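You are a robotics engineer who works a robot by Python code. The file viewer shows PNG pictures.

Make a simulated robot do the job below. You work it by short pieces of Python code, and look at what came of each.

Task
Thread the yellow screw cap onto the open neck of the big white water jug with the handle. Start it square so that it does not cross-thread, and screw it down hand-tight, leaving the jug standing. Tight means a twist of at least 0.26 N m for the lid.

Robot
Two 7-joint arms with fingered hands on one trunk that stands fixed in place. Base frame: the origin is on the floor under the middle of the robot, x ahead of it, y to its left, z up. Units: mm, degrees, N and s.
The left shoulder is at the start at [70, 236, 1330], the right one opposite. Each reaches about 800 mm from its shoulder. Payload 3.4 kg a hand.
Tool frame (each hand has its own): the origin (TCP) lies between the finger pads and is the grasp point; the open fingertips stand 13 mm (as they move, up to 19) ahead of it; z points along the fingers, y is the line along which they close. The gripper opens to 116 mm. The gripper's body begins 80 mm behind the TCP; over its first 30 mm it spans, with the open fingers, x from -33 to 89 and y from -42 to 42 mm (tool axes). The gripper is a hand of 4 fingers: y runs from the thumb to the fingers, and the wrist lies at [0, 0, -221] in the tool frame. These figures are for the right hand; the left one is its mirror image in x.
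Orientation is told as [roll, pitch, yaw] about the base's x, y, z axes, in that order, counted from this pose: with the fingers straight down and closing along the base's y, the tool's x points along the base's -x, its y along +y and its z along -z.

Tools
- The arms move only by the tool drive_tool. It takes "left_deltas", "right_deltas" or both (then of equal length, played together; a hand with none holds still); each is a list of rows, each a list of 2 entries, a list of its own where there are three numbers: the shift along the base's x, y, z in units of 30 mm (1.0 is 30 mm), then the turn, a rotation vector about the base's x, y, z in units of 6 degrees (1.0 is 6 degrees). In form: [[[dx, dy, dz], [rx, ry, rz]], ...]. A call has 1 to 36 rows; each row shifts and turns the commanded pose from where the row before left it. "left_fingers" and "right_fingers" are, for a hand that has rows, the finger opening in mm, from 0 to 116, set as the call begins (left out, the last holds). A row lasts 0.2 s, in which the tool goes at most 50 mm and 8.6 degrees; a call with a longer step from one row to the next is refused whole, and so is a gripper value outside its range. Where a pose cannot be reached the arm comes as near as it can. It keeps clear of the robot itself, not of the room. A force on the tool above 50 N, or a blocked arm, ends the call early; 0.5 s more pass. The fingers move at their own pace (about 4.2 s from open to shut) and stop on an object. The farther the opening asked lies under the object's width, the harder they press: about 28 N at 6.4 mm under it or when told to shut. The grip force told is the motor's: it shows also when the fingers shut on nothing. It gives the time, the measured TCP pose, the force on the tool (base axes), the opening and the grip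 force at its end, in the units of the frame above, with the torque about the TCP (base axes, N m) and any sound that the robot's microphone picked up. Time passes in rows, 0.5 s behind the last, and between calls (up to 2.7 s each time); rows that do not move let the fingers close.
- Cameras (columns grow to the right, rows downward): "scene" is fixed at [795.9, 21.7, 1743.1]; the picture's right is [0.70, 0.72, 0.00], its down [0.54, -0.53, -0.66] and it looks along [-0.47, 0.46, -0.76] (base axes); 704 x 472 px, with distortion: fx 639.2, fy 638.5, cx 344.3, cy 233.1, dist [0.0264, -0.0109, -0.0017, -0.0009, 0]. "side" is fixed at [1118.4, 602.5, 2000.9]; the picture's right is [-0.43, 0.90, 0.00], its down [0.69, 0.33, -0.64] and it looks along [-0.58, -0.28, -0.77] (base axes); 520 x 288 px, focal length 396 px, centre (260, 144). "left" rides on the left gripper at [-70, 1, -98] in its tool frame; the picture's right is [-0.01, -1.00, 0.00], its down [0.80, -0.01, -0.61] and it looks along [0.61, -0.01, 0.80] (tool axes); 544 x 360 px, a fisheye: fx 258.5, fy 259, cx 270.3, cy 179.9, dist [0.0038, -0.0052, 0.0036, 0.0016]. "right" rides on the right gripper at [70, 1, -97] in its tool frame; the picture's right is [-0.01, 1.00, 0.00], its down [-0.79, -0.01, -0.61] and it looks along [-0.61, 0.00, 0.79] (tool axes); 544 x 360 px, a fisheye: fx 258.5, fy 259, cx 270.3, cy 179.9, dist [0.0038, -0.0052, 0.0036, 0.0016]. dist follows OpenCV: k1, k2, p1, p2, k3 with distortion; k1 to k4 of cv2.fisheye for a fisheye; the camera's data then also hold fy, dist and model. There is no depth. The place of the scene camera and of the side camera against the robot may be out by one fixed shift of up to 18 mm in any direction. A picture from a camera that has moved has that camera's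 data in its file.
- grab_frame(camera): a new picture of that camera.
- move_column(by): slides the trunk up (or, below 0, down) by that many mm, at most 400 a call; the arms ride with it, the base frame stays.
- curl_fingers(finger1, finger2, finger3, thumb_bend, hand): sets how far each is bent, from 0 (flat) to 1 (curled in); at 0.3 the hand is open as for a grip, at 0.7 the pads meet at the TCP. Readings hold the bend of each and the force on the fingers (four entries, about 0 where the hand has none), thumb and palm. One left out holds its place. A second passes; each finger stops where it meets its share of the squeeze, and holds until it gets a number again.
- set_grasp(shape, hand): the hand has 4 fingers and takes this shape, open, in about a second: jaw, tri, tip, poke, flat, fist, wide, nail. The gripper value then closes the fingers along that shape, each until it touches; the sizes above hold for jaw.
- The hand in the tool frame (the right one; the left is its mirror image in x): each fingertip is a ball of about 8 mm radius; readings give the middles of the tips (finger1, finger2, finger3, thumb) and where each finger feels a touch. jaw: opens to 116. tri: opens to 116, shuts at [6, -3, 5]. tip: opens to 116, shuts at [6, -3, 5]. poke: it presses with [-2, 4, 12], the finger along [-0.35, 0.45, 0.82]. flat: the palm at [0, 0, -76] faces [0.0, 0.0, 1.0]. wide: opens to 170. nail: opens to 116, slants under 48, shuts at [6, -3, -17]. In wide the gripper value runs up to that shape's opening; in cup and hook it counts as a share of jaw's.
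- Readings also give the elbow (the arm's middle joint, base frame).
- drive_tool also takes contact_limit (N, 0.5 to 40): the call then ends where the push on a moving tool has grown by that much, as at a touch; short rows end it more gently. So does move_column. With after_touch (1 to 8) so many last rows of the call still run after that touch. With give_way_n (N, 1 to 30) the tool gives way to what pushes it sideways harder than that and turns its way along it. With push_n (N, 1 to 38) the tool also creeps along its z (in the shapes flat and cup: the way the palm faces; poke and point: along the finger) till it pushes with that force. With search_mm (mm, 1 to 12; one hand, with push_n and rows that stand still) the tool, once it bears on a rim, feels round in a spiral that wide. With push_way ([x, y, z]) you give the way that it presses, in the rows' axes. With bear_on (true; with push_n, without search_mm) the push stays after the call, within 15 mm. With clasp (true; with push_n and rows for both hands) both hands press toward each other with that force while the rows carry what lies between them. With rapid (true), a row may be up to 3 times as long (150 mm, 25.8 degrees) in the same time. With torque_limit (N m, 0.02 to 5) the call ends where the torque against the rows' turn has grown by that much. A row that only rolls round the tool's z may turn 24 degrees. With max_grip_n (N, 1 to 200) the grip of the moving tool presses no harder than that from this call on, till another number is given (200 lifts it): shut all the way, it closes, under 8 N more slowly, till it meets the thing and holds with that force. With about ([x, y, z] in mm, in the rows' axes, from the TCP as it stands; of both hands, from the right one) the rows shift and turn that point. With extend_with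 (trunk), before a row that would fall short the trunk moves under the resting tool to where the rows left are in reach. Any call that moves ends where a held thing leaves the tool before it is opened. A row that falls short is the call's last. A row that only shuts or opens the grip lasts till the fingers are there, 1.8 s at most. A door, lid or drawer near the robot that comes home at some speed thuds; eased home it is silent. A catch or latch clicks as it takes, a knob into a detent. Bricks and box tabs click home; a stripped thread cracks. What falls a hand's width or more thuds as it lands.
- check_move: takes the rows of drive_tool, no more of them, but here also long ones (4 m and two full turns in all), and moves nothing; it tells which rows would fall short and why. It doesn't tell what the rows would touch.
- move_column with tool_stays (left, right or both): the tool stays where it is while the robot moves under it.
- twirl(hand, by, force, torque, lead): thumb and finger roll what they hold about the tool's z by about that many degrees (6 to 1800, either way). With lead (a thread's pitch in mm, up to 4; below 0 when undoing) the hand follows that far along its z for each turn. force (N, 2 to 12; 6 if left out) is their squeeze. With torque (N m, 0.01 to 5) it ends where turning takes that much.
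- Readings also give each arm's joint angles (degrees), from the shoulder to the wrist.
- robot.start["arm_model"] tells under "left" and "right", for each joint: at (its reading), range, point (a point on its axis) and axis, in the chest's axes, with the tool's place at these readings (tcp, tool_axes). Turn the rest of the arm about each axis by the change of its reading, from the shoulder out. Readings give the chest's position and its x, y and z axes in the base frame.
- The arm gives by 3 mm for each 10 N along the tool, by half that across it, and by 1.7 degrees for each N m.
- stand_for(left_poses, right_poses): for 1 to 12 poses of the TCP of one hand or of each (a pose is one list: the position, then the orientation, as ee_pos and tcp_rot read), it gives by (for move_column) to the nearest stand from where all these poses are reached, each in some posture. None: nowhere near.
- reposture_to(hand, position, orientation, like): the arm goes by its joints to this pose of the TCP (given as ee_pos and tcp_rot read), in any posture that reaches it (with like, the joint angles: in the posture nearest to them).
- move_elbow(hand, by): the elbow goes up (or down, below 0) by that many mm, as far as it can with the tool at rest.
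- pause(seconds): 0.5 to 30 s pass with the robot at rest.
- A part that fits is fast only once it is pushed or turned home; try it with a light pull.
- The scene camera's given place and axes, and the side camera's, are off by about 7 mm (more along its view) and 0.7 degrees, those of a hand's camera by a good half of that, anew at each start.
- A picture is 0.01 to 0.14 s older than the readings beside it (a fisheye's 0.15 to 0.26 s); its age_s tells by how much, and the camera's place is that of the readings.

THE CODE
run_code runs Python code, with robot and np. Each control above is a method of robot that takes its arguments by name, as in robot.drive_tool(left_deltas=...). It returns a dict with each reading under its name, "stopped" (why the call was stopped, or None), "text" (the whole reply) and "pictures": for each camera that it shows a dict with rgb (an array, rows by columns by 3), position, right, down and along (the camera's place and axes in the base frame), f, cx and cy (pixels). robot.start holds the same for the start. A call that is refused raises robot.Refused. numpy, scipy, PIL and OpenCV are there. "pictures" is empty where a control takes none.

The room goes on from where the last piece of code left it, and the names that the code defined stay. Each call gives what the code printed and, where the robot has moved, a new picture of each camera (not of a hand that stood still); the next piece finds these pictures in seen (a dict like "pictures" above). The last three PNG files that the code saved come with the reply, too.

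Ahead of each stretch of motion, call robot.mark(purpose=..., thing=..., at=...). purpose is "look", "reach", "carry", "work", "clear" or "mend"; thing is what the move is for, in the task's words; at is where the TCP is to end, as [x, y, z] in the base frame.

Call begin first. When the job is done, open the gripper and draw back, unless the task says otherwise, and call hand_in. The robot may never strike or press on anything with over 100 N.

Request:
begin()

```text
The code runs in /workdir/runs/start0.
t: 0.0
left_ee_pos: [269.6, 375.1, 1307.2]
left_tcp_rot: [-0.1, 0.1, 0.0]
left_contact_force: [0.8, -0.2, 1.0]
left_wrist_torque: [-0.02, 0.0, -0.02]
left_opening: 115.9
left_finger_force: 0.0
left_shape: jaw
left_bend: [0.3, 0.3, 0.3, 0.3]
left_finger forces: [0.0, 0.1, 0.1, 0.0, 0.0, 0.1]
left_fingertips: [[-18.9, 66.4, 4.3], [18.1, 65.7, 5.0], [19.4, -65.9, 5.0], [-19.9, -65.3, 4.9]]
left_joint angles: [53.9, 108.2, -16.4, 126.3, -56.2, 112.8, -57.8]
left_elbow: [22.4, 499.3, 1397.4]
right_ee_pos: [466.3, 91.2, 1319.1]
right_tcp_rot: [-0.1, 0.1, -0.1]
right_contact_force: [0.4, -0.3, 0.0]
right_wrist_torque: [0.0, 0.03, 0.02]
right_opening: 115.8
right_finger_force: 0.1
right_shape: jaw
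right_bend: [0.3, 0.3, 0.3, 0.3]
right_finger forces: [0.1, 0.0, 0.1, 0.0, 0.0, 0.0]
right_fingertips: [[19.3, 65.7, 5.0], [-18.5, 66.2, 5.0], [-18.4, -66.5, 4.4], [18.7, -66.0, 5.0]]
right_joint angles: [105.9, -14.1, -65.5, 46.8, 87.6, -115.3, -26.4]
right_elbow: [314.1, -144.2, 1412.7]
trunk travel left (down, up): [-836.0, 104.0]
chest position: [2.8, 1.9, 1329.6]
chest axes: [[1.0, 0.0004, -0.002], [-0.0004, 1.0, -0.0019], [0.002, 0.0019, 1.0]]
at 0 s; pictures: scene, right, left, side
```

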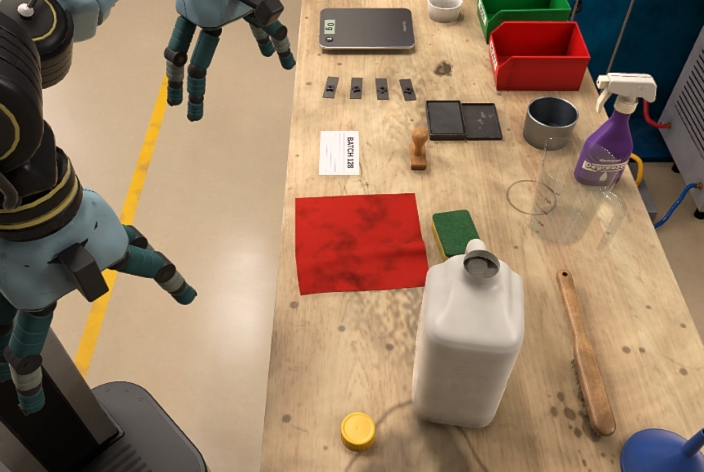

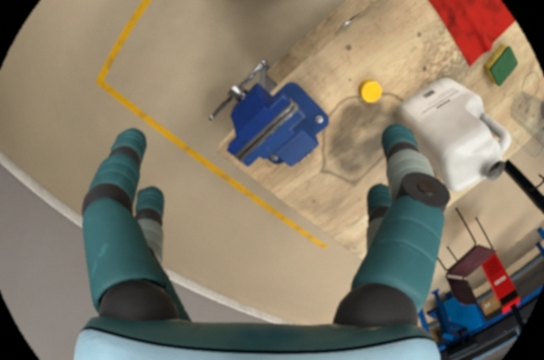

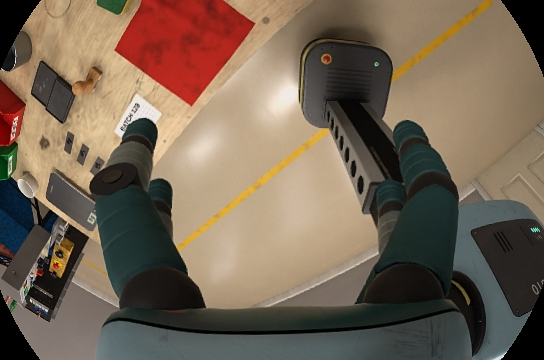

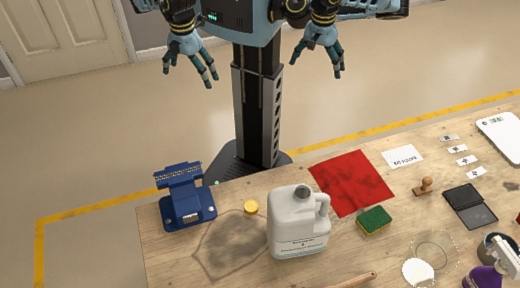

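```python
import numpy as np, cv2, json
from PIL import Image
S=robot.start
print(S.keys())
for k,v in S['pictures'].items():
    print(k,{a:(b if a!='rgb' else b.shape) for a,b in v.items()})
print(S['arm_model'])
def save(name,rgb,box=None,s=3):
    im=Image.fromarray(rgb.astype(np.uint8))
    if box: im=im.crop(box)
    im=im.resize((int(im.width*s),int(im.height*s)),Image.BICUBIC); im.save(name)
P0=S['pictures']
save('a.png',P0['scene']['rgb'],(320,220,560,472),4)
save('b.png',P0['side']['rgb'],(220,160,380,288),7)
save('c.png',P0['right']['rgb'],(340,50,540,220),5)
```

```text
dict_keys(['stopped', 'text', 't', 'left_ee_pos', 'left_tcp_rot', 'left_contact_force', 'left_wrist_torque', 'left_opening', 'left_finger_force', 'left_shape', 'left_bend', 'left_finger forces', 'left_fingertips', 'left_joint angles', 'left_elbow', 'right_ee_pos', 'right_tcp_rot', 'right_contact_force', 'right_wrist_torque', 'right_opening', 'right_finger_force', 'right_shape', 'right_bend', 'right_finger forces', 'right_fingertips', 'right_joint angles', 'right_elbow', 'trunk travel left (down, up)', 'chest position', 'chest axes', 'pictures', 'arm_model'])
scene {'position': array([ 795.9,   21.7, 1743.1]), 'right': array([0.6953, 0.7187, 0.    ]), 'down': array([ 0.5427, -0.525 , -0.6556]), 'along': array([-0.4712,  0.4558, -0.7551]), 'f': 639.2, 'cx': 344.3, 'cy': 233.1, 'fy': 638.5, 'dist': array([ 0.0264, -0.0109, -0.0017, -0.0009,  0.    ]), 'model': 'radial', 'age_s': 0.089, 'rgb': (472, 704, 3)}
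right {'position': array([ 395.8,   91.5, 1416.3]), 'right': array([ 7.2e-03,  1.0e+00, -1.0e-04]), 'down': array([ 0.7959, -0.0057,  0.6055]), 'along': array([ 0.6055, -0.0044, -0.7959]), 'f': 258.5, 'cx': 270.3, 'cy': 179.9, 'fy': 259.0, 'dist': array([ 0.0038, -0.0052,  0.0036,  0.0016]), 'model': 'fisheye', 'age_s': 0.198, 'rgb': (360, 544, 3)}
left {'position': array([ 341.2,  375.2, 1403.7]), 'right': array([ 0.0094, -1.    ,  0.0026]), 'down': array([-0.7945, -0.0058,  0.6073]), 'along': array([-0.6073, -0.0077, -0.7945]), 'f': 258.5, 'cx': 270.3, 'cy': 179.9, 'fy': 259.0, 'dist': array([ 0.0038, -0.0052,  0.0036,  0.0016]), 'model': 'fisheye', 'age_s': 0.192, 'rgb': (360, 544, 3)}
side {'position': array([1118.4,  602.5, 2000.9]), 'right': array([-0.4332,  0.9013,  0.    ]), 'down': array([ 0.6907,  0.332 , -0.6425]), 'along': array([-0.5791, -0.2783, -0.7663]), 'f': 395.6, 'cx': 260.0, 'cy': 144.0, 'age_s': 0.085, 'rgb': (288, 520, 3)}
{'left': {'at': [53.89, 108.21, -16.37, 126.31, -56.19, 112.84, -57.77], 'range': [[-66.0, 170.0], [-23.0, 147.0], [-147.0, 147.0], [2.0, 144.0], [-164.0, 164.0], [-115.0, 115.0], [-172.0, 172.0]], 'point': [[67.4, 166.6, 0.5], [67.4, 233.5, 0.7], [46.6, 311.4, 15.9], [20.6, 495.7, 69.2], [103.6, 471.3, 121.7], [264.3, 369.7, 202.0], [264.5, 369.9, 147.0]], 'axis': [[0.0, -1.0, -0.0019], [0.5878, -0.0016, 0.809], [0.2528, -0.9496, -0.1855], [0.5716, 0.3013, -0.7632], [-0.7787, 0.4923, -0.3889], [0.533, 0.8461, 0.004], [-0.0029, -0.003, 1.0]], 'slides': [False, False, False, False, False, False, False], 'tcp': [265.0, 370.4, -19.4], 'tool_axes': [[-1.0, -0.0003, -0.0029], [-0.0004, 1.0, 0.003], [0.0029, 0.003, -1.0]]}, 'right': {'at': [105.88, -14.06, -65.52, 46.79, 87.56, -115.28, -26.38], 'range': [[-66.0, 170.0], [-23.0, 147.0],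 [-147.0, 147.0], [2.0, 144.0], [-164.0, 164.0], [-115.0, 115.0], [-172.0, 172.0]], 'point': [[67.4, -171.8, -0.1], [67.4, -238.7, -0.2], [143.9, -218.8, 21.7], [313.0, -147.1, 82.7], [377.8, -80.8, 123.5], [460.4, 86.2, 212.3], [460.6, 86.3, 157.3]], 'axis': [[0.0, -1.0, -0.0019], [0.2756, 0.0019, -0.9613], [0.9325, 0.2424, 0.2678], [-0.154, -0.4037, 0.9018], [0.4003, 0.809, 0.4305], [0.896, -0.4441, 0.0014], [0.003, 0.0029, -1.0]], 'slides': [False, False, False, False, False, False, False], 'tcp': [461.1, 86.8, -9.1], 'tool_axes': [[-1.0, -0.0004, -0.003], [-0.0004, 1.0, 0.0029], [0.003, 0.0029, -1.0]]}}
at 0 s; pictures: a.png, b.png, c.png
```

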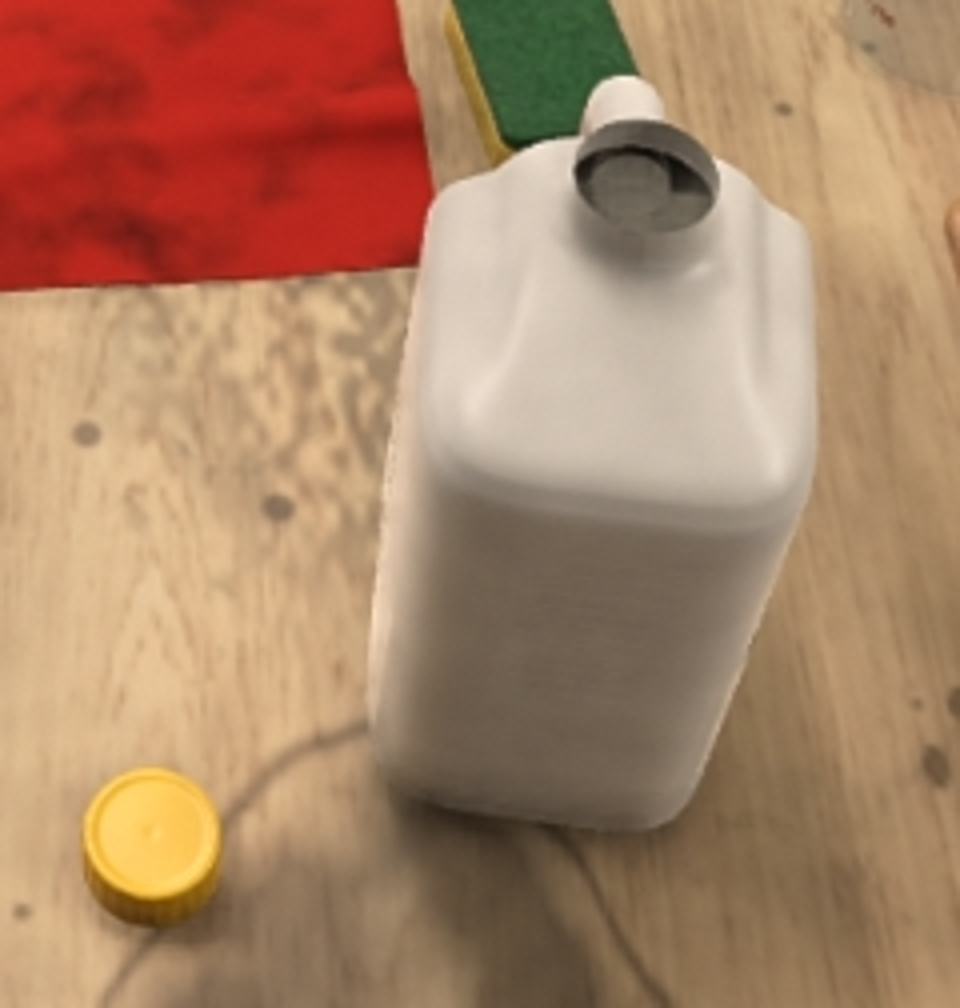

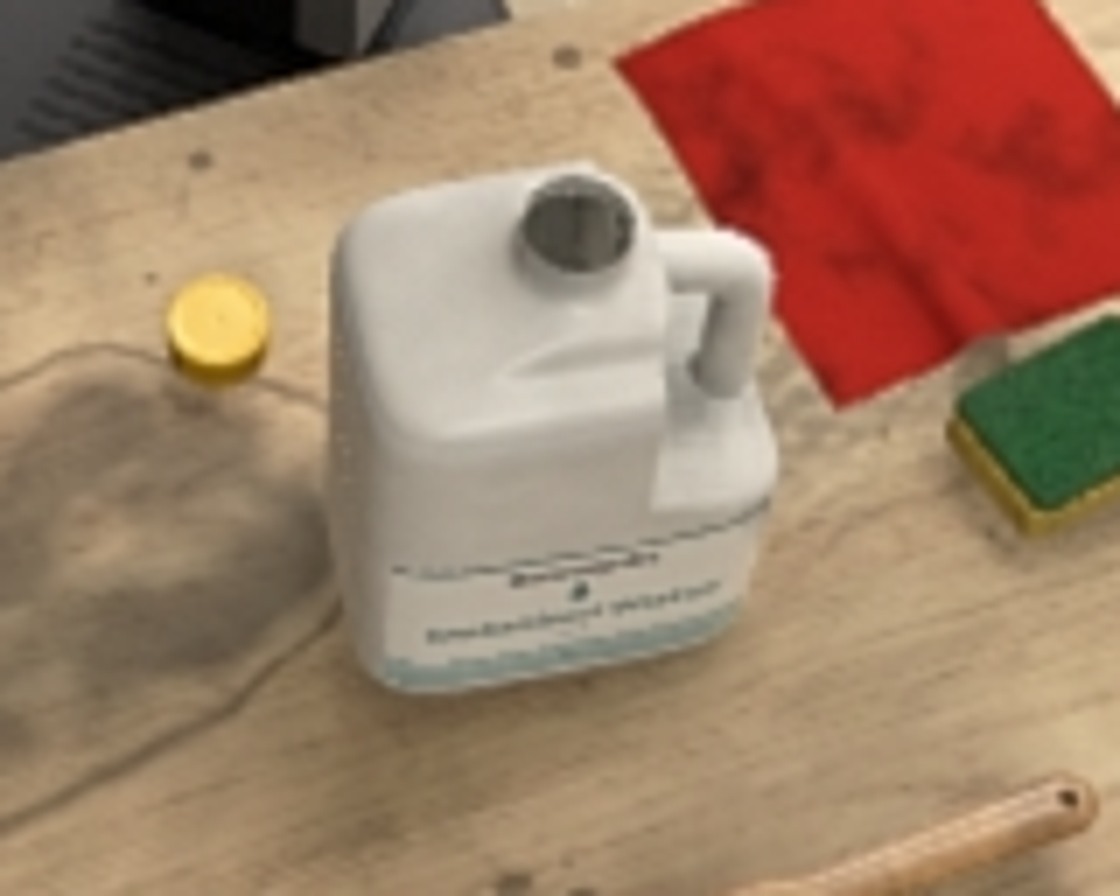

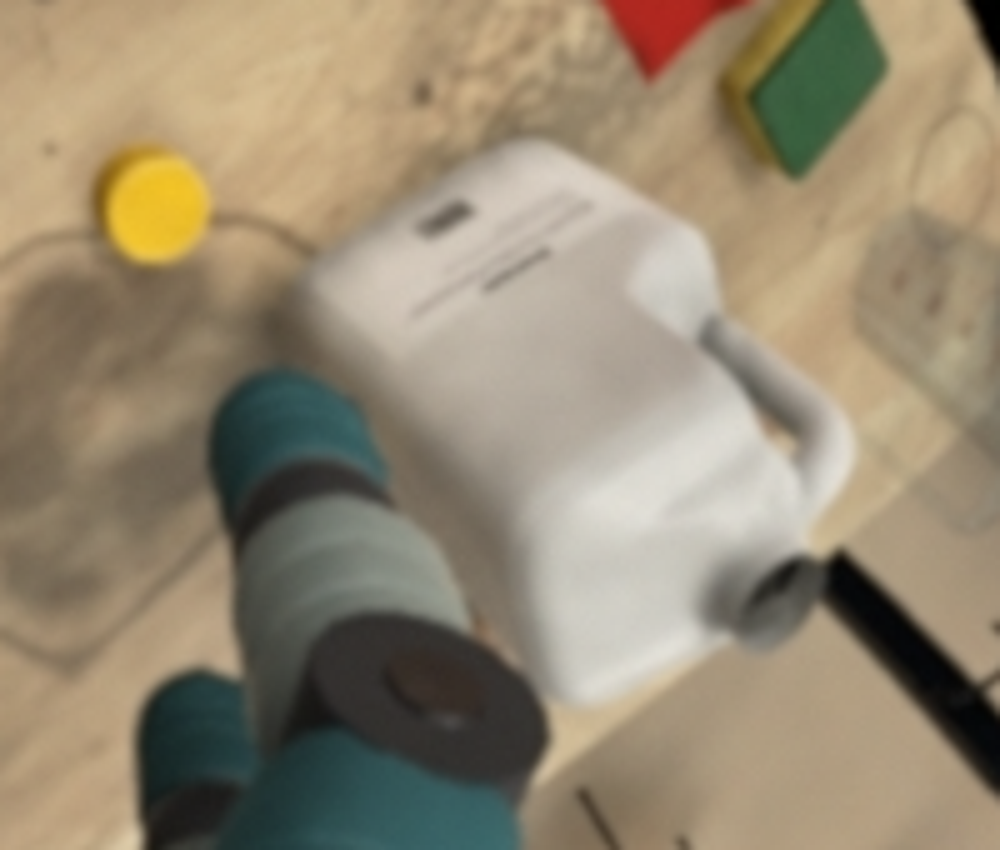

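```python
from scipy.spatial.transform import Rotation as Rot
from scipy.optimize import least_squares
def Kof(c): return np.array([[c['f'],0,c['cx']],[0,c.get('fy',c['f']),c['cy']],[0,0,1.]])
def Rof(c): return np.array([c['right'],c['down'],c['along']],float)
def ray(c,uv):
    p=np.array([[uv]],float);K=Kof(c);m=c.get('model')
    if m=='fisheye': n=cv2.fisheye.undistortPoints(p,K,np.array(c['dist'],float))[0,0]
    elif m=='radial': n=cv2.undistortPoints(p,K,np.array(c['dist'],float))[0,0]
    else: n=np.array([(uv[0]-K[0,2])/K[0,0],(uv[1]-K[1,2])/K[1,1]])
    d=Rof(c).T@np.array([n[0],n[1],1]);return np.array(c['position'],float),d/np.linalg.norm(d)
def proj(c,X):
    X=np.atleast_2d(np.array(X,float));Y=(X-c['position'])@Rof(c).T;K=Kof(c);m=c.get('model')
    if m=='fisheye':
        r=np.hypot(Y[:,0],Y[:,1]);th=np.arctan2(r,Y[:,2]);k=c['dist']
        td=th*(1+k[0]*th**2+k[1]*th**4+k[2]*th**6+k[3]*th**8)
        n=Y[:,:2]/np.maximum(r,1e-9)[:,None]*td[:,None]
    elif m=='radial':
        return cv2.projectPoints(Y,np.zeros(3),np.zeros(3),K,np.array(c['dist'],float))[0][:,0]
    else: n=Y[:,:2]/Y[:,2:]
    return n*[K[0,0],K[1,1]]+K[:2,2]
def tri(obs):
    A=np.zeros((3,3));b=np.zeros(3);rs=[]
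    for c,uv in obs:
        o,d=ray(c,uv);M=np.eye(3)-np.outer(d,d);A+=M;b+=M@o;rs.append((o,M))
    X=np.linalg.solve(A,b);return X.round(1),[round(float(np.linalg.norm(M@(X-o))),1) for o,M in rs]
def onz(c,uv,z):
    o,d=ray(c,uv);return o+d*(z-o[2])/d[2]
sc,sd,rc,lc=P0['scene'],P0['side'],P0['right'],P0['left']
def A_(x,y): return (320+x/4-.5,220+y/4-.5)
def B_(x,y): return (220+x/7-.5,160+y/7-.5)
def C_(x,y): return (340+x/5-.5,50+y/5-.5)
print('cap top',tri([(sc,A_(152,831)),(sd,B_(218,320)),(rc,C_(157,212))]))
print('cap top',tri([(sc,A_(152,831)),(sd,B_(218,320))]))
print('neck',tri([(sc,A_(646,176)),(sd,B_(578,223)),(rc,C_(781,602))]))
print('neck',tri([(sc,A_(646,176)),(sd,B_(578,223))]))
print('cloth corner',tri([(sc,(300.5,293.5)),(sd,B_(614,63)),(lc,(255,24))]))
print('cloth corner2',tri([(sd,B_(838,410)),(rc,C_(651,84))]))
print('knot',tri([(sc,A_(277,507)),(rc,C_(421,94))]))
print('knot',tri([(sc,A_(87,433)),(sd,B_(567,56)),(lc,(266,20))]))
print('knot',tri([(sc,A_(21,911)),(sd,B_(152,277)),(rc,C_(50,149))]))
save('a.png',sc['rgb'],None,2)
save('b.png',sd['rgb'],None,3)
save('c.png',lc['rgb'],None,2.5)
```

```text
cap top (array([544.8, 292.8, 924.7]), [4.1, 1.3, 3.0])
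cap top (array([541.9, 291.5, 917.6]), [1.5, 1.5])
neck (array([ 574.6,  459.3, 1156.8]), [1.6, 0.7, 1.7])
neck (array([ 573.8,  459.2, 1154.4]), [0.0, 0.0])
cloth corner (array([312.3, 397. , 894.6]), [5.0, 1.0, 5.7])
cloth corner2 (array([454.3, 558.7, 904.6]), [0.6, 0.6])
knot (array([482.5, 418.7, 909.8]), [2.1, 2.1])
knot (array([351.6, 386.3, 900.6]), [51.6, 25.5, 28.9])
knot (array([527.1, 249.1, 903.9]), [5.1, 1.7, 3.9])
at 0 s; pictures: a.png, b.png, c.png
```

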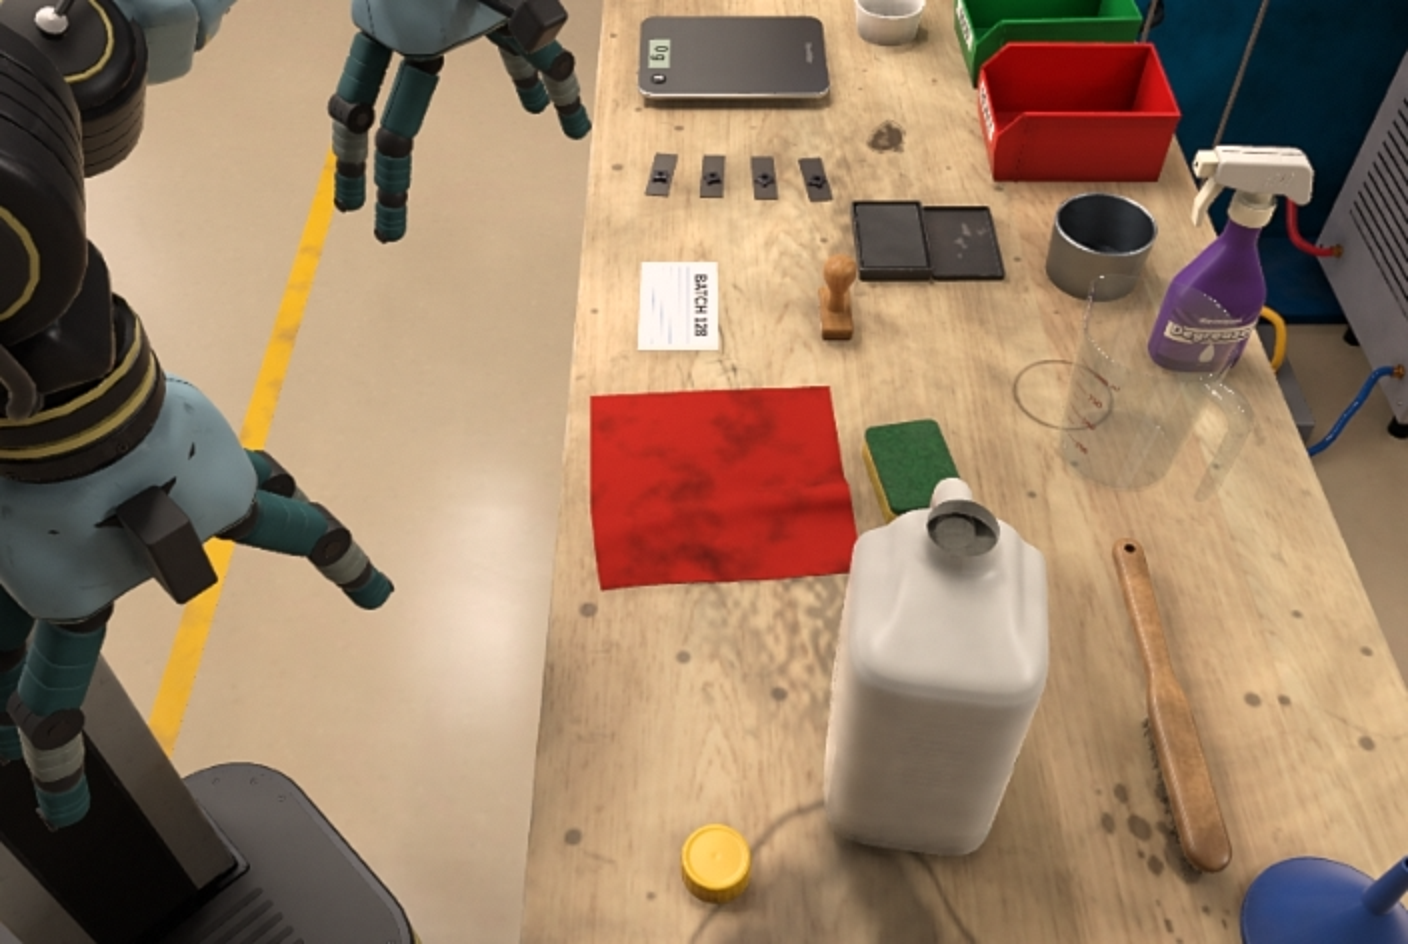

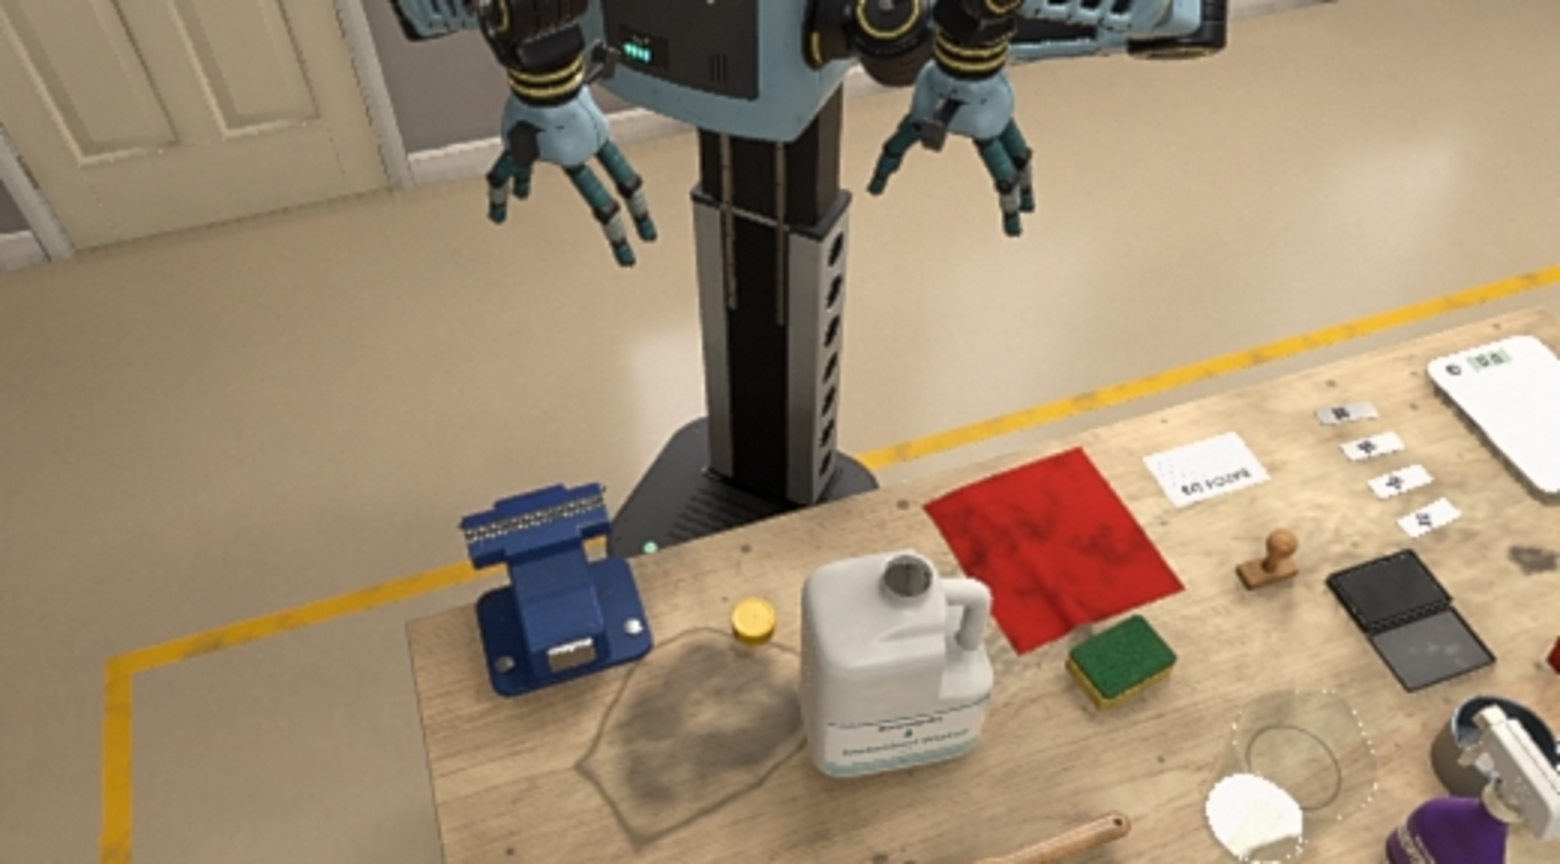

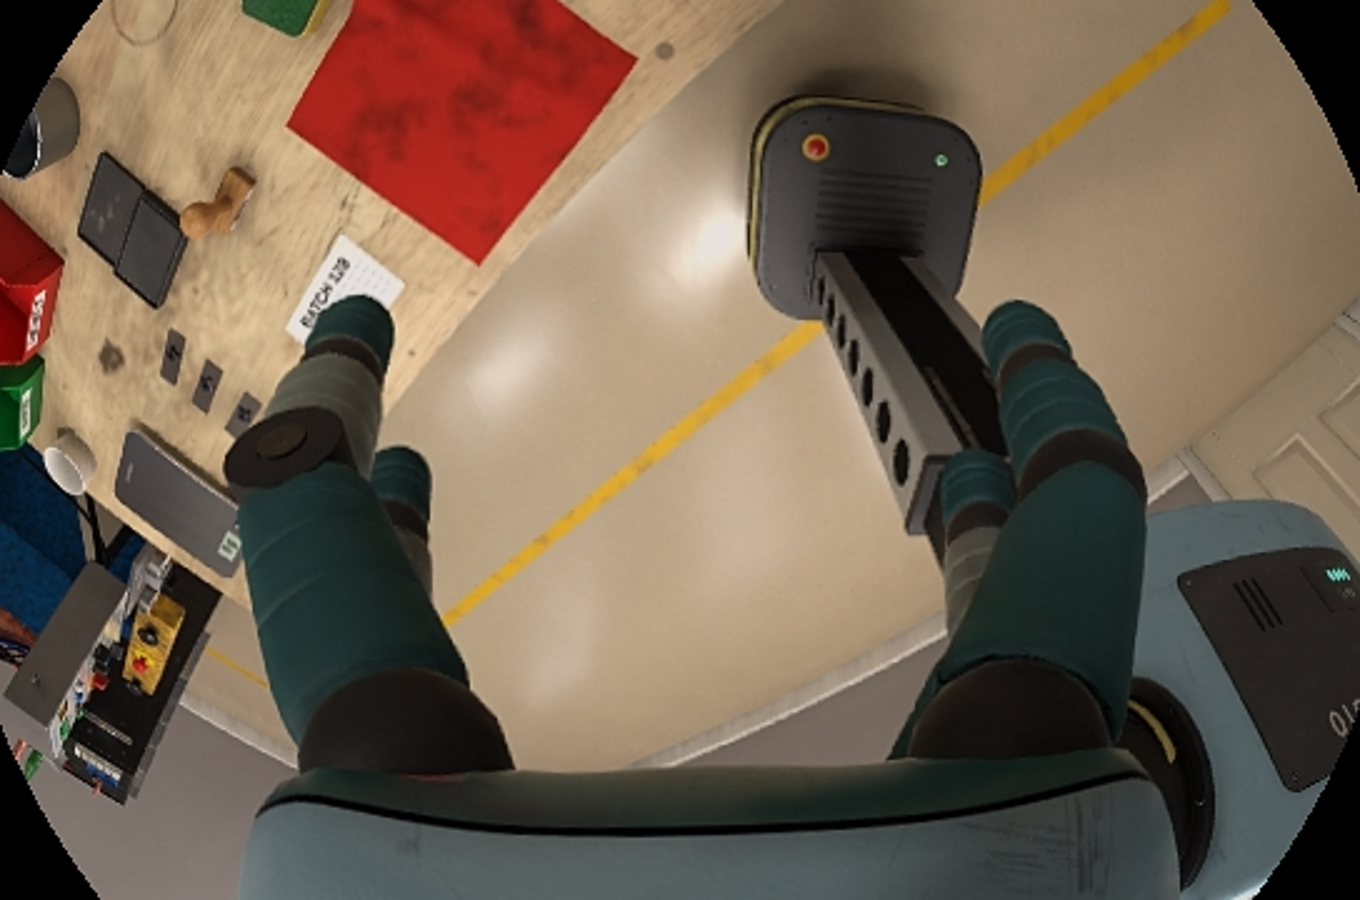

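```python
def avg(cam,n=6):
    fr=[robot.grab_frame(camera=cam)['pictures'][cam] for i in range(n)]
    c=dict(fr[-1]);c['rgb']=np.mean([f['rgb'].astype(float) for f in fr],0).round().astype(np.uint8);return c
r=robot.grab_frame(camera='scene');print(r['text'],r.keys())
from PIL import ImageDraw
def tiles(name,items,h=12,s=10,cols=6):
    n=len(items);w=(2*h+1)*s;rows=(n+cols-1)//cols
    out=Image.new('RGB',(cols*(w+4),rows*(w+4)))
    for i,(lab,c,uv) in enumerate(items):
        x,y=int(round(uv[0])),int(round(uv[1]))
        im=Image.fromarray(c['rgb']).crop((x-h,y-h,x+h+1,y+h+1)).resize((w,w),Image.BICUBIC)
        d=ImageDraw.Draw(im);px,py=(uv[0]-x+h+.5)*s,(uv[1]-y+h+.5)*s
        d.line([px-8,py,px+8,py],fill=(0,255,255));d.line([px,py-8,px,py+8],fill=(0,255,255));d.text((2,2),lab,fill=(0,0,255))
        out.paste(im,((i%cols)*(w+4),(i//cols)*(w+4)))
    out.save(name)
a=lambda x,y:(x/2-.5,y/2-.5)
b=lambda x,y:(x/3-.5,y/3-.5)
l=lambda x,y:(x/2.5-.5,y/2.5-.5)
cams0={'sc':sc,'sd':sd,'rc':rc,'lc':lc}
F={
'cl1':{'sc':a(601,589),'sd':B_(614,63),'lc':l(638,59)},
'cl2':{'sc':a(590,396),'sd':b(1081,447),'lc':l(479,266)},
'cl3':{'sc':a(829,386),'sd':b(1184,588),'lc':l(286,125)},
'cl4':{'sd':B_(838,410),'rc':C_(651,85)},
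'k1':{'sc':A_(87,433),'sd':B_(567,56),'lc':l(665,51)},
'k2':{'sc':A_(277,507),'rc':C_(421,94)},
'k3':{'sc':a(573,836),'sd':B_(200,160)},
'k4':{'sc':A_(21,911),'sd':B_(152,277),'rc':C_(50,149)},
'card1':{'sc':a(719,350),'sd':b(1177,507),'lc':l(341,234)},
'card2':{'sc':a(638,350),'sd':b(1143,460),'lc':l(405,284)},
'pad1':{'sc':a(1004,279),'sd':b(1410,690),'lc':l(103,152)},
'spot':{'sc':a(886,136),'sd':b(1531,558),'lc':l(110,356)},
'cap':{'sc':A_(152,831),'sd':B_(218,320),'rc':C_(157,212)},
'neck':{'sc':A_(646,176),'sd':B_(578,223),'rc':C_(781,602)},
}
F['k1']['sc']=a(588,609)
items=[(k+' '+c,cams0[c],uv) for k,v in F.items() for c,uv in v.items()]
tiles('a.png',items,h=10,s=9,cols=8)
for k,v in F.items(): print(k,tri([(cams0[c],uv) for c,uv in v.items()]))
R0=np.diag([-1.,1,-1])
def Rtool(rpy): return Rot.from_euler('xyz',rpy,degrees=True).as_matrix()@R0
items=[]
for h in('left','right'):
    T=np.array(S[h+'_fingertips'])@Rtool(S[h+'_tcp_rot']).T+S[h+'_ee_pos']
    for cn in('sc','sd'):
        for i,uv in enumerate(proj(cams0[cn],T)): items.append((f'{h}{i}{cn}',cams0[cn],uv));print(h,cn,i,uv.round(1))
tiles('b.png',items,h=20,s=7,cols=4)
```

```text
taken dict_keys(['stopped', 'text', 'taken', 'pictures'])
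cl1 (array([313.2, 396.8, 895.2]), [6.3, 1.2, 6.8])
cl2 (array([144.7, 534.9, 894.5]), [8.1, 0.4, 7.8])
cl3 (array([294.5, 693.2, 904.3]), [5.8, 2.6, 4.5])
cl4 (array([454.7, 558.7, 904.9]), [0.5, 0.5])
k1 (array([320.1, 375.8, 895.8]), [5.7, 2.1, 7.4])
k2 (array([482.5, 418.7, 909.8]), [2.1, 2.1])
k3 (array([454.2, 237.3, 894.5]), [2.0, 2.0])
k4 (array([527.1, 249.1, 903.9]), [5.1, 1.7, 3.9])
card1 (array([187.4, 659.5, 899.9]), [7.5, 1.6, 6.2])
card2 (array([132.7, 606.8, 896.4]), [8.6, 1.4, 7.4])
pad1 (array([316.5, 929.1, 903.6]), [6.2, 2.9, 3.7])
spot (array([  85.2, 1029.2,  903.3]), [12.2, 5.4, 7.2])
cap (array([544.8, 292.8, 924.7]), [4.1, 1.3, 3.0])
neck (array([ 574.6,  459.3, 1156.8]), [1.6, 0.7, 1.7])
left sc 0 [301.3  59.2]
left sc 1 [280.7  47.2]
left sc 2 [190.4  92.4]
left sc 3 [211.9 108. ]
left sd 0 [340.   77.6]
left sd 1 [344.   69.6]
left sd 2 [299.5  56.3]
left sd 3 [294.4  64.3]
right sc 0 [175.  257.5]
right sc 1 [201.5 282.7]
right sc 2 [ 51.8 383.1]
right sc 3 [ 29.1 351.2]
right sd 0 [217.8  79.2]
right sd 1 [210.7  88. ]
right sd 2 [167.5  73.1]
right sd 3 [175.5  65.3]
at 0 s; pictures: a.png, b.png
```

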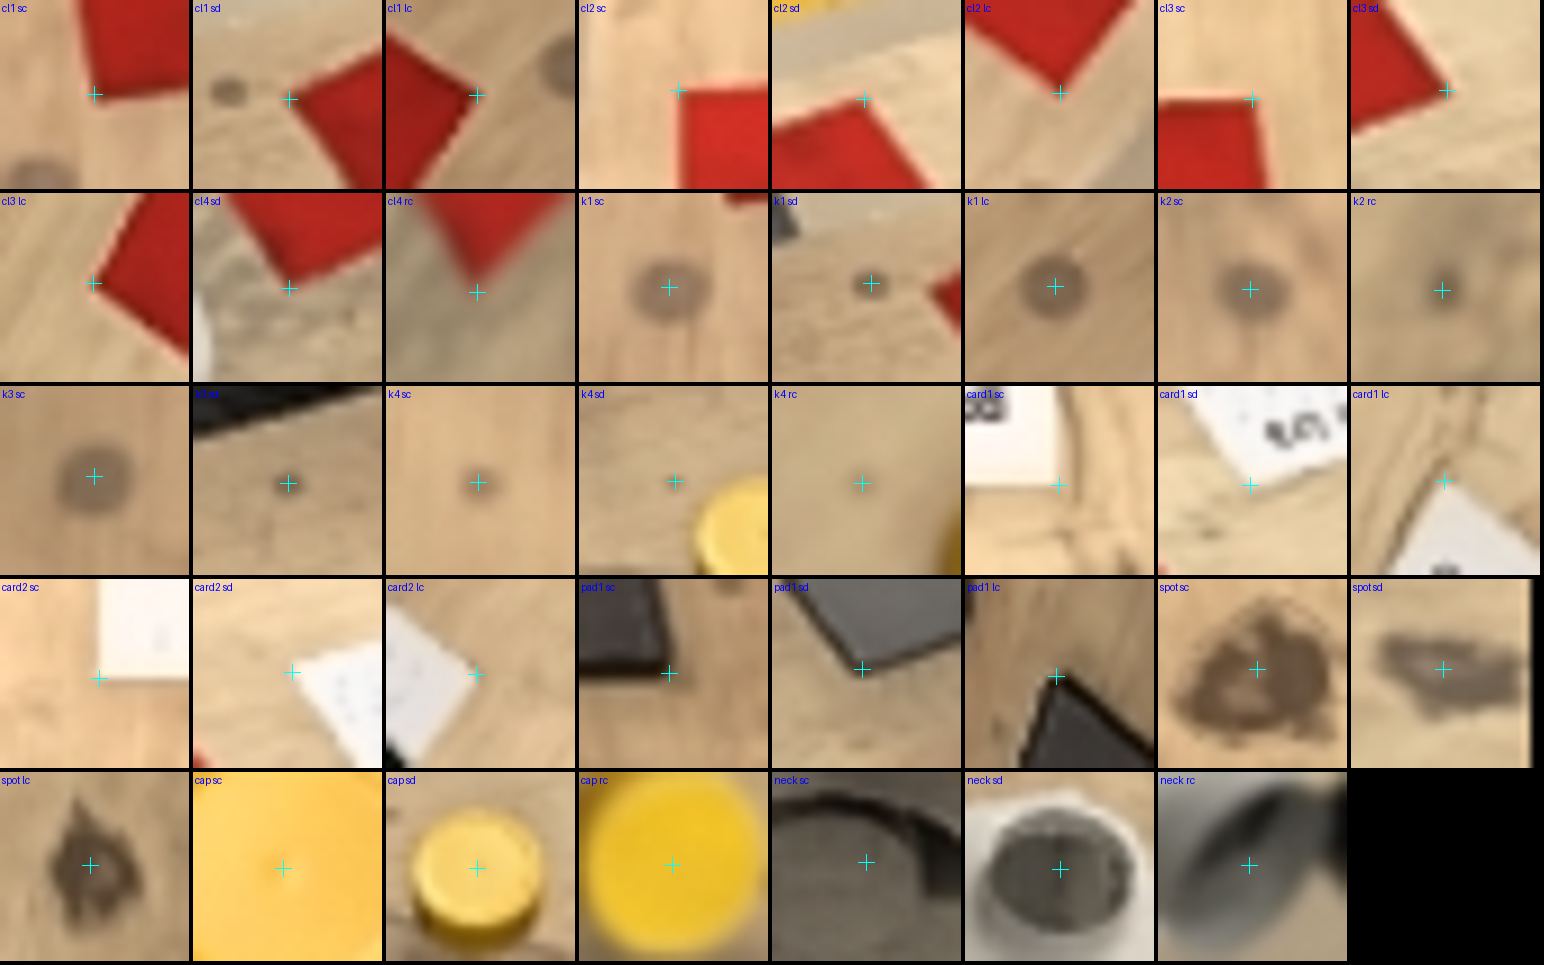

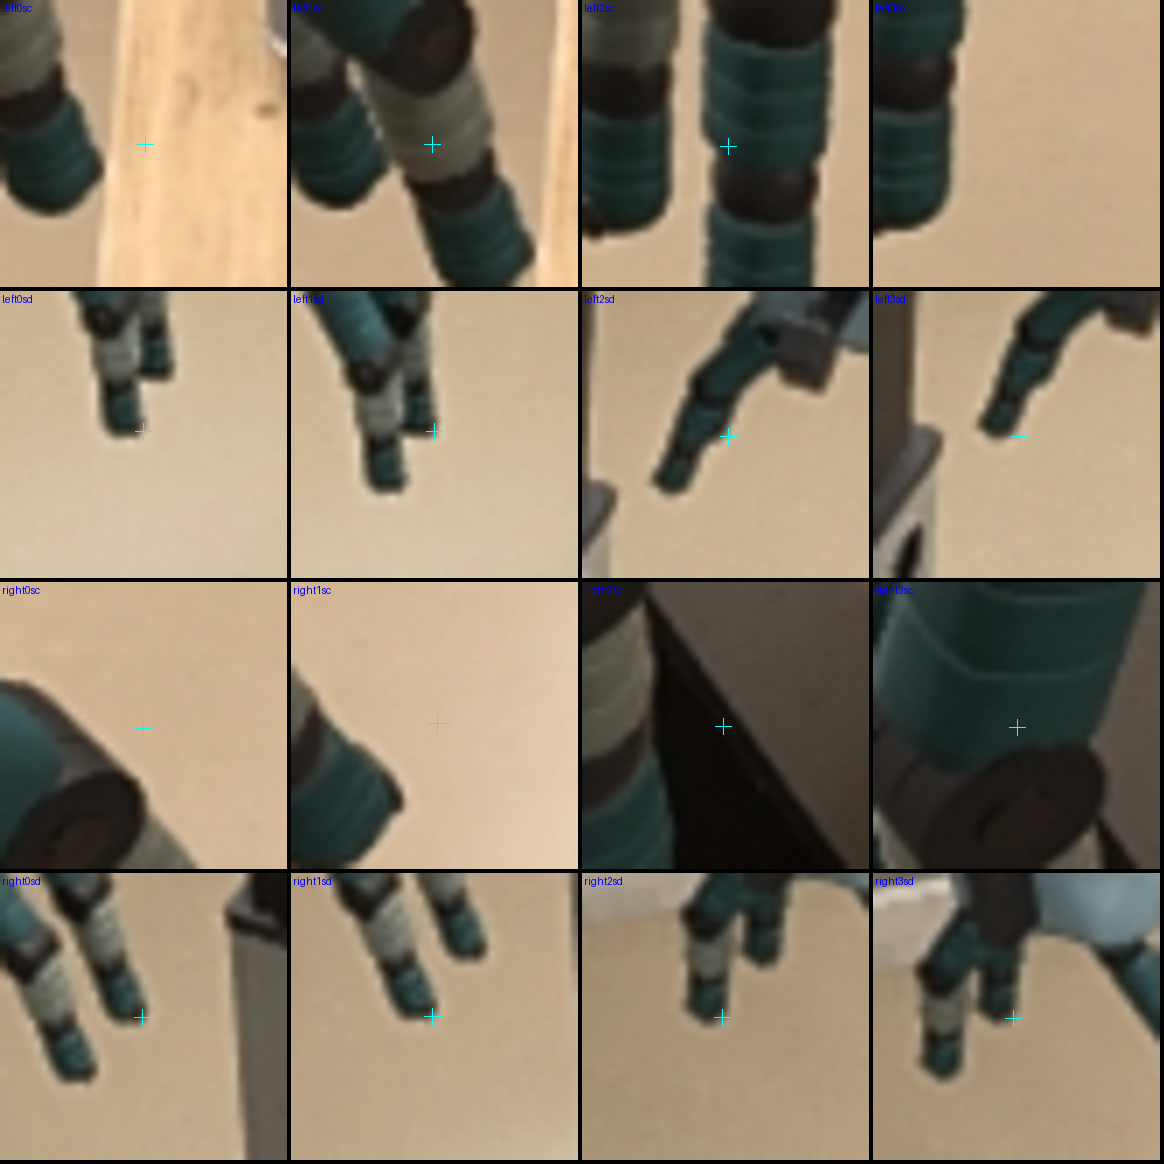

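```python
TL=np.array([[-19,66,5],[19,66,5],[19,-66,5],[-19,-66,5.]]);TR=TL*[-1,1,1]
WL=TL@Rtool(S['left_tcp_rot']).T+S['left_ee_pos'];WR=TR@Rtool(S['right_tcp_rot']).T+S['right_ee_pos']
items=[]
for cn,W in(('lc',WL),('rc',WR)):
    for i,uv in enumerate(proj(cams0[cn],W)): items.append((f'{i}{cn}',cams0[cn],uv));print(cn,i,uv.round(1))
tiles('b.png',items,h=28,s=6,cols=4)
known=[]
for cn,X,off in[('sc',WL[0],(-13.3,3.4)),('sc',WL[1],(-13.4,2.7)),('sc',WL[2],(-15.1,6.6)),('sc',WL[3],(-16.6,6.4)),('sc',WR[1],(-18,9.8)),('sc',WR[2],(-20.8,17.4)),
 ('sd',WL[0],(-3,-1.9)),('sd',WL[1],(-2.1,-2.1)),('sd',WL[3],(-2.9,-2.3)),('sd',WR[0],(-2.9,-1.9)),('sd',WR[1],(-2.7,-2.3)),('sd',WR[2],(-2.1,-1.9)),('sd',WR[3],(-2.3,-2))]:
    known.append((cn,X,proj(cams0[cn],X)[0]+off,1.8 if cn=='sc' else .8))
def adj(c,p):
    c=dict(c);R=Rof(c);c['position']=c['position']+R.T@p[:3]
    R2=Rot.from_rotvec(np.radians(p[3:])).as_matrix()@R
    c['right'],c['down'],c['along']=R2;return c
flat={'cl1':1,'cl2':1,'cl3':1,'cl4':1,'k1':0,'k2':0,'k3':0,'k4':0,'card1':0.5,'card2':.5,'spot':0}
CAM=dict(cams0);KIND={k:k for k in CAM}
def BA(verbose=True):
    ks=['sc','sd','rc','lc'];names=list(F)
    x0=np.concatenate([np.zeros(24),[900]]+[tri([(CAM[c],uv) for c,uv in F[n].items()])[0] for n in names])
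    def res(x):
        P={k:x[6*i:6*i+6] for i,k in enumerate(ks)};C={k:adj(CAM[k],P[KIND[k]]) for k in CAM};r=[]
        for k in ks:
            r+=list(P[k][:3]/(11 if k in('sc','sd') else 2.5))+list(P[k][3:]/(.5 if k in('sc','sd') else .3))
        for i,n in enumerate(names):
            X=x[25+3*i:28+3*i]
            for c,uv in F[n].items(): r+=list((proj(C[c],X)[0]-uv)/(.4 if n not in('spot','pad1') else .9))
            if n in flat: r.append((X[2]-x[24]-flat[n])/(1 if flat[n] else .2))
        for cn,X,uv,s in known: r+=list((proj(C[cn],X)[0]-uv)/s)
        return np.array(r)
    o=least_squares(res,x0,loss='soft_l1');x=o.x;sg=np.sqrt(np.diag(np.linalg.inv(o.jac.T@o.jac)))
    P={k:x[6*i:6*i+6] for i,k in enumerate(ks)};X={n:x[25+3*i:28+3*i] for i,n in enumerate(names)}
    if verbose:
        print('cost',o.cost,len(o.fun),'table',x[24],sg[24])
        for k in ks: print(k,P[k].round(2))
        for i,n in enumerate(names): print(n,X[n].round(1),sg[25+3*i:28+3*i].round(1),{c:(proj(adj(CAM[c],P[KIND[c]]),X[n])[0]-uv).round(1).tolist() for c,uv in F[n].items()})
    return P,X,x[24]
PC,XX,ZT=BA()
```

```text
lc 0 [132.8 137.9]
lc 1 [151.5 197.5]
lc 2 [385.4 199.1]
lc 3 [404.9 139.8]
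rc 0 [406.6 136. ]
rc 1 [387.9 195.8]
rc 2 [153.8 197.1]
rc 3 [134.5 137.5]
cost 13.73334345727934 139 table 899.4215355807 3.0322669284486214
sc [ 9.88 -8.36 10.86  0.22 -0.2  -0.81]
sd [14.42 11.45 -3.58 -0.28  0.36  0.17]
rc [ 1.79 -0.29 -0.68 -0.2  -0.1  -0.22]
lc [-0.14  0.69 -1.41  0.04  0.07  0.04]
cl1 [316.9 403.3 900.2] [2.4 1.8 3.1] {'sc': [0.2, -0.0], 'sd': [-0.4, -0.4], 'lc': [-0.1, 0.1]}
cl2 [150.5 540.9 900.1] [3.1 2.4 3.2] {'sc': [0.2, -0.0], 'sd': [-0.2, -0.3], 'lc': [0.0, 0.1]}
cl3 [296.5 702.4 900.8] [2.6 3.  3.2] {'sc': [-0.3, 0.2], 'sd': [0.4, 0.1], 'lc': [-0.1, -0.1]}
cl4 [453.9 567.5 900.6] [2.2 2.5 3.1] {'sd': [0.3, -0.1], 'rc': [-0.3, 0.0]}
k1 [323.3 383.2 899.4] [2.3 1.8 3. ] {'sc': [-0.0, -0.1], 'sd': [0.2, 0.1], 'lc': [0.1, -0.1]}
k2 [482.3 433.  899.4] [1.9 2.  3. ] {'sc': [-0.1, 0.1], 'rc': [0.2, 0.0]}
k3 [458.1 248.7 899.4] [2.1 1.5 3. ] {'sc': [-0.1, 0.1], 'sd': [0.2, 0.1]}
k4 [526.8 257.8 899.4] [1.9 1.5 3. ] {'sc': [0.1, -0.1], 'sd': [-0.1, 0.1], 'rc': [-0.1, -0.1]}
card1 [190.7 667.  899.7] [3.  2.9 3.2] {'sc': [-0.1, -0.2], 'sd': [-0.2, 0.1], 'lc': [-0.1, -0.1]}
card2 [137.5 613.1 899.7] [3.2 2.7 3.2] {'sc': [0.2, 0.0], 'sd': [-0.2, -0.3], 'lc': [-0.0, 0.1]}
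pad1 [319.9 938.1 899.9] [3.5 5.  5.2] {'sc': [-0.2, -0.6], 'sd': [-0.2, 0.7], 'lc': [0.2, -0.2]}
spot [  87.3 1038.9  899.4] [4.4 5.5 3. ] {'sc': [0.2, 1.0], 'sd': [0.4, -0.0], 'lc': [0.4, 0.6]}
cap [544.9 301.9 920.8] [1.9 1.6 3.1] {'sc': [-0.0, 0.1], 'sd': [-0.1, -0.1], 'rc': [0.3, -0.1]}
neck [ 577.3  470.3 1154.1] [1.4 1.6 2.1] {'sc': [-0.1, -0.0], 'sd': [0.1, 0.2], 'rc': [-0.0, 0.1]}
at 0 s; pictures: b.png
```

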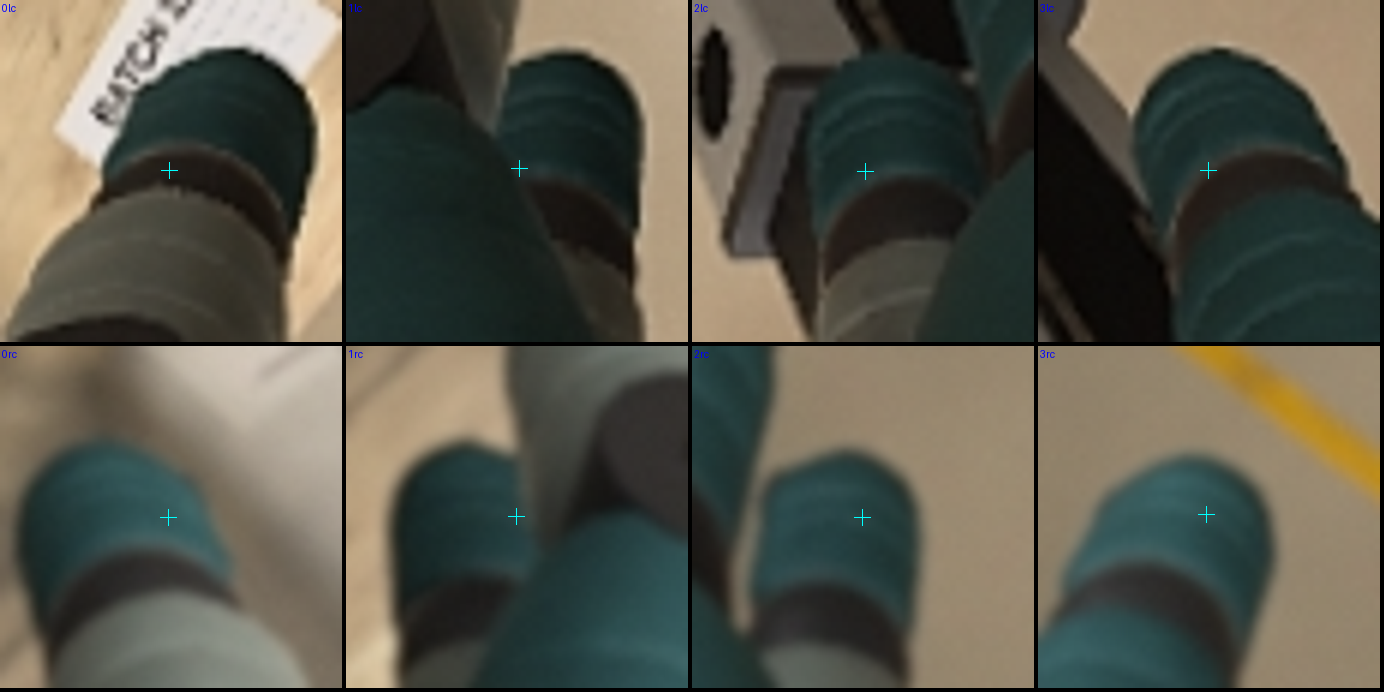

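```python
TLv=TL*[1,63.7/66,1];TRv=TLv*[-1,1,1]
WLv=TLv@Rtool(S['left_tcp_rot']).T+S['left_ee_pos'];WRv=TRv@Rtool(S['right_tcp_rot']).T+S['right_ee_pos']
for i,off in enumerate([(10,-5.8),(8.5,-7.7),(3,-7.7),(2,-5.8)]): known.append(('lc',WLv[i],proj(lc,WL[i])[0]+off,np.array([1.5,3])))
for i,off in enumerate([(-10.5,1.3),(-8.8,0),(-2.8,1),(-2.7,4.3)]): known.append(('rc',WRv[i],proj(rc,WR[i])[0]+off,np.array([1.5,3])))
PC,XX,ZT=BA()
C={k:adj(cams0[k],PC[k]) for k in cams0}
def circ(c,r,n=48): 
    t=np.linspace(0,2*np.pi,n+1);return np.array(c)+np.c_[r*np.cos(t),r*np.sin(t),0*t]
def rrect(c,L,W,r,ang,z):
    pts=[]
    for k,(sx,sy) in enumerate([(1,1),(-1,1),(-1,-1),(1,-1)]):
        for t in np.linspace(0,np.pi/2,6)+k*np.pi/2: pts.append([sx*(L/2-r)+r*np.cos(t),sy*(W/2-r)+r*np.sin(t),0])
    pts.append(pts[0]);return Rot.from_euler('z',ang,degrees=True).apply(pts)+[c[0],c[1],z]
def over(name,c,curves,box=None,s=3):
    if box is None: box=(0,0,c['rgb'].shape[1],c['rgb'].shape[0])
    im=Image.fromarray(c['rgb']).crop(box);im=im.resize((int(im.width*s),int(im.height*s)),Image.BICUBIC);d=ImageDraw.Draw(im)
    cols=[(255,0,0),(0,0,255),(0,200,0),(255,0,255),(0,220,220)]
    for i,cv in enumerate(curves):
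        p=(proj(c,cv)+.5-box[:2])*s
        if len(p)==1: d.ellipse([p[0,0]-2,p[0,1]-2,p[0,0]+2,p[0,1]+2],fill=cols[i%5])
        else: d.line([tuple(q) for q in p],fill=cols[i%5])
    im.save(name)
print(onz(C['sd'],B_(410,692),905),onz(C['sd'],B_(710,648),905),onz(C['sc'],A_(410,798),905),onz(C['sc'],A_(650,829),905),onz(C['rc'],C_(320,255),905),onz(C['rc'],C_(510,142),905))
N=XX['neck'];CP=XX['cap']
cur=[rrect(N,165,112,20,124,908),rrect(N,165,112,20,124,1095),circ(N,20.5),circ(CP,22.5),circ([CP[0],CP[1],ZT],22.5)]
over('a.png',C['sc'],cur,(320,220,560,472),4);over('b.png',C['sd'],cur,(220,160,380,288),7);over('c.png',C['rc'],cur,(340,50,540,220),5)
```

```text
cost 17.61315963831156 155 table 896.9440072030371 2.4688892833813565
sc [ 8.79 -6.87 11.56  0.09 -0.27 -0.81]
sd [10.11  9.96 -5.31 -0.19  0.09  0.22]
rc [ 3.52 -0.06  0.16 -0.44 -0.05 -0.17]
lc [-3.35  3.16  0.18 -0.05  0.01 -0.06]
cl1 [314.7 405.6 897.5] [1.9 1.4 2.5] {'sc': [0.2, -0.1], 'sd': [-0.3, -0.4], 'lc': [0.0, 0.0]}
cl2 [147.7 543.9 897.6] [2.6 1.9 2.7] {'sc': [0.2, -0.1], 'sd': [-0.2, -0.3], 'lc': [0.1, 0.0]}
cl3 [294.3 705.8 898.4] [2.2 2.5 2.6] {'sc': [-0.3, 0.2], 'sd': [0.4, 0.2], 'lc': [-0.1, -0.1]}
cl4 [452.5 569.8 898.2] [1.9 2.3 2.6] {'sd': [0.3, -0.0], 'rc': [-0.3, 0.0]}
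k1 [321.2 385.3 896.9] [1.9 1.4 2.5] {'sc': [-0.0, -0.1], 'sd': [0.2, 0.0], 'lc': [0.2, -0.1]}
k2 [480.9 435.  896.9] [1.7 1.7 2.5] {'sc': [-0.0, 0.1], 'rc': [0.3, -0.0]}
k3 [456.5 250.1 897. ] [1.7 1.2 2.5] {'sc': [-0.1, 0.1], 'sd': [0.2, 0.1]}
k4 [525.5 259.2 897. ] [1.7 1.2 2.5] {'sc': [0.1, -0.0], 'sd': [-0.0, 0.1], 'rc': [-0.2, -0.2]}
card1 [188.2 670.5 897.3] [2.5 2.4 2.7] {'sc': [-0.1, -0.2], 'sd': [-0.2, 0.2], 'lc': [-0.1, -0.1]}
card2 [134.8 616.4 897.2] [2.7 2.2 2.7] {'sc': [0.2, 0.1], 'sd': [-0.2, -0.3], 'lc': [-0.0, 0.1]}
pad1 [318.  942.6 897.5] [3.2 4.5 4.8] {'sc': [-0.2, -0.5], 'sd': [-0.3, 0.7], 'lc': [0.1, -0.1]}
spot [  84.1 1044.6  897. ] [4.1 4.8 2.5] {'sc': [0.2, 1.1], 'sd': [0.3, 0.1], 'lc': [0.1, 0.9]}
cap [543.7 303.2 918.8] [1.6 1.3 2.7] {'sc': [0.0, 0.1], 'sd': [-0.0, -0.1], 'rc': [0.2, -0.1]}
neck [ 576.6  471.1 1152.9] [1.2 1.6 1.7] {'sc': [-0.2, 0.0], 'sd': [0.2, 0.2], 'rc': [-0.0, 0.2]}
[661.46530241 451.84542787 905.        ] [588.62916239 557.2044088  905.        ] [593.73930168 379.02038247 905.        ] [658.67159661 428.35165077 905.        ] [560.76681646 392.28267982 905.        ] [494.17741947 484.01687706 905.        ]
at 0 s; pictures: a.png, b.png, c.png
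```

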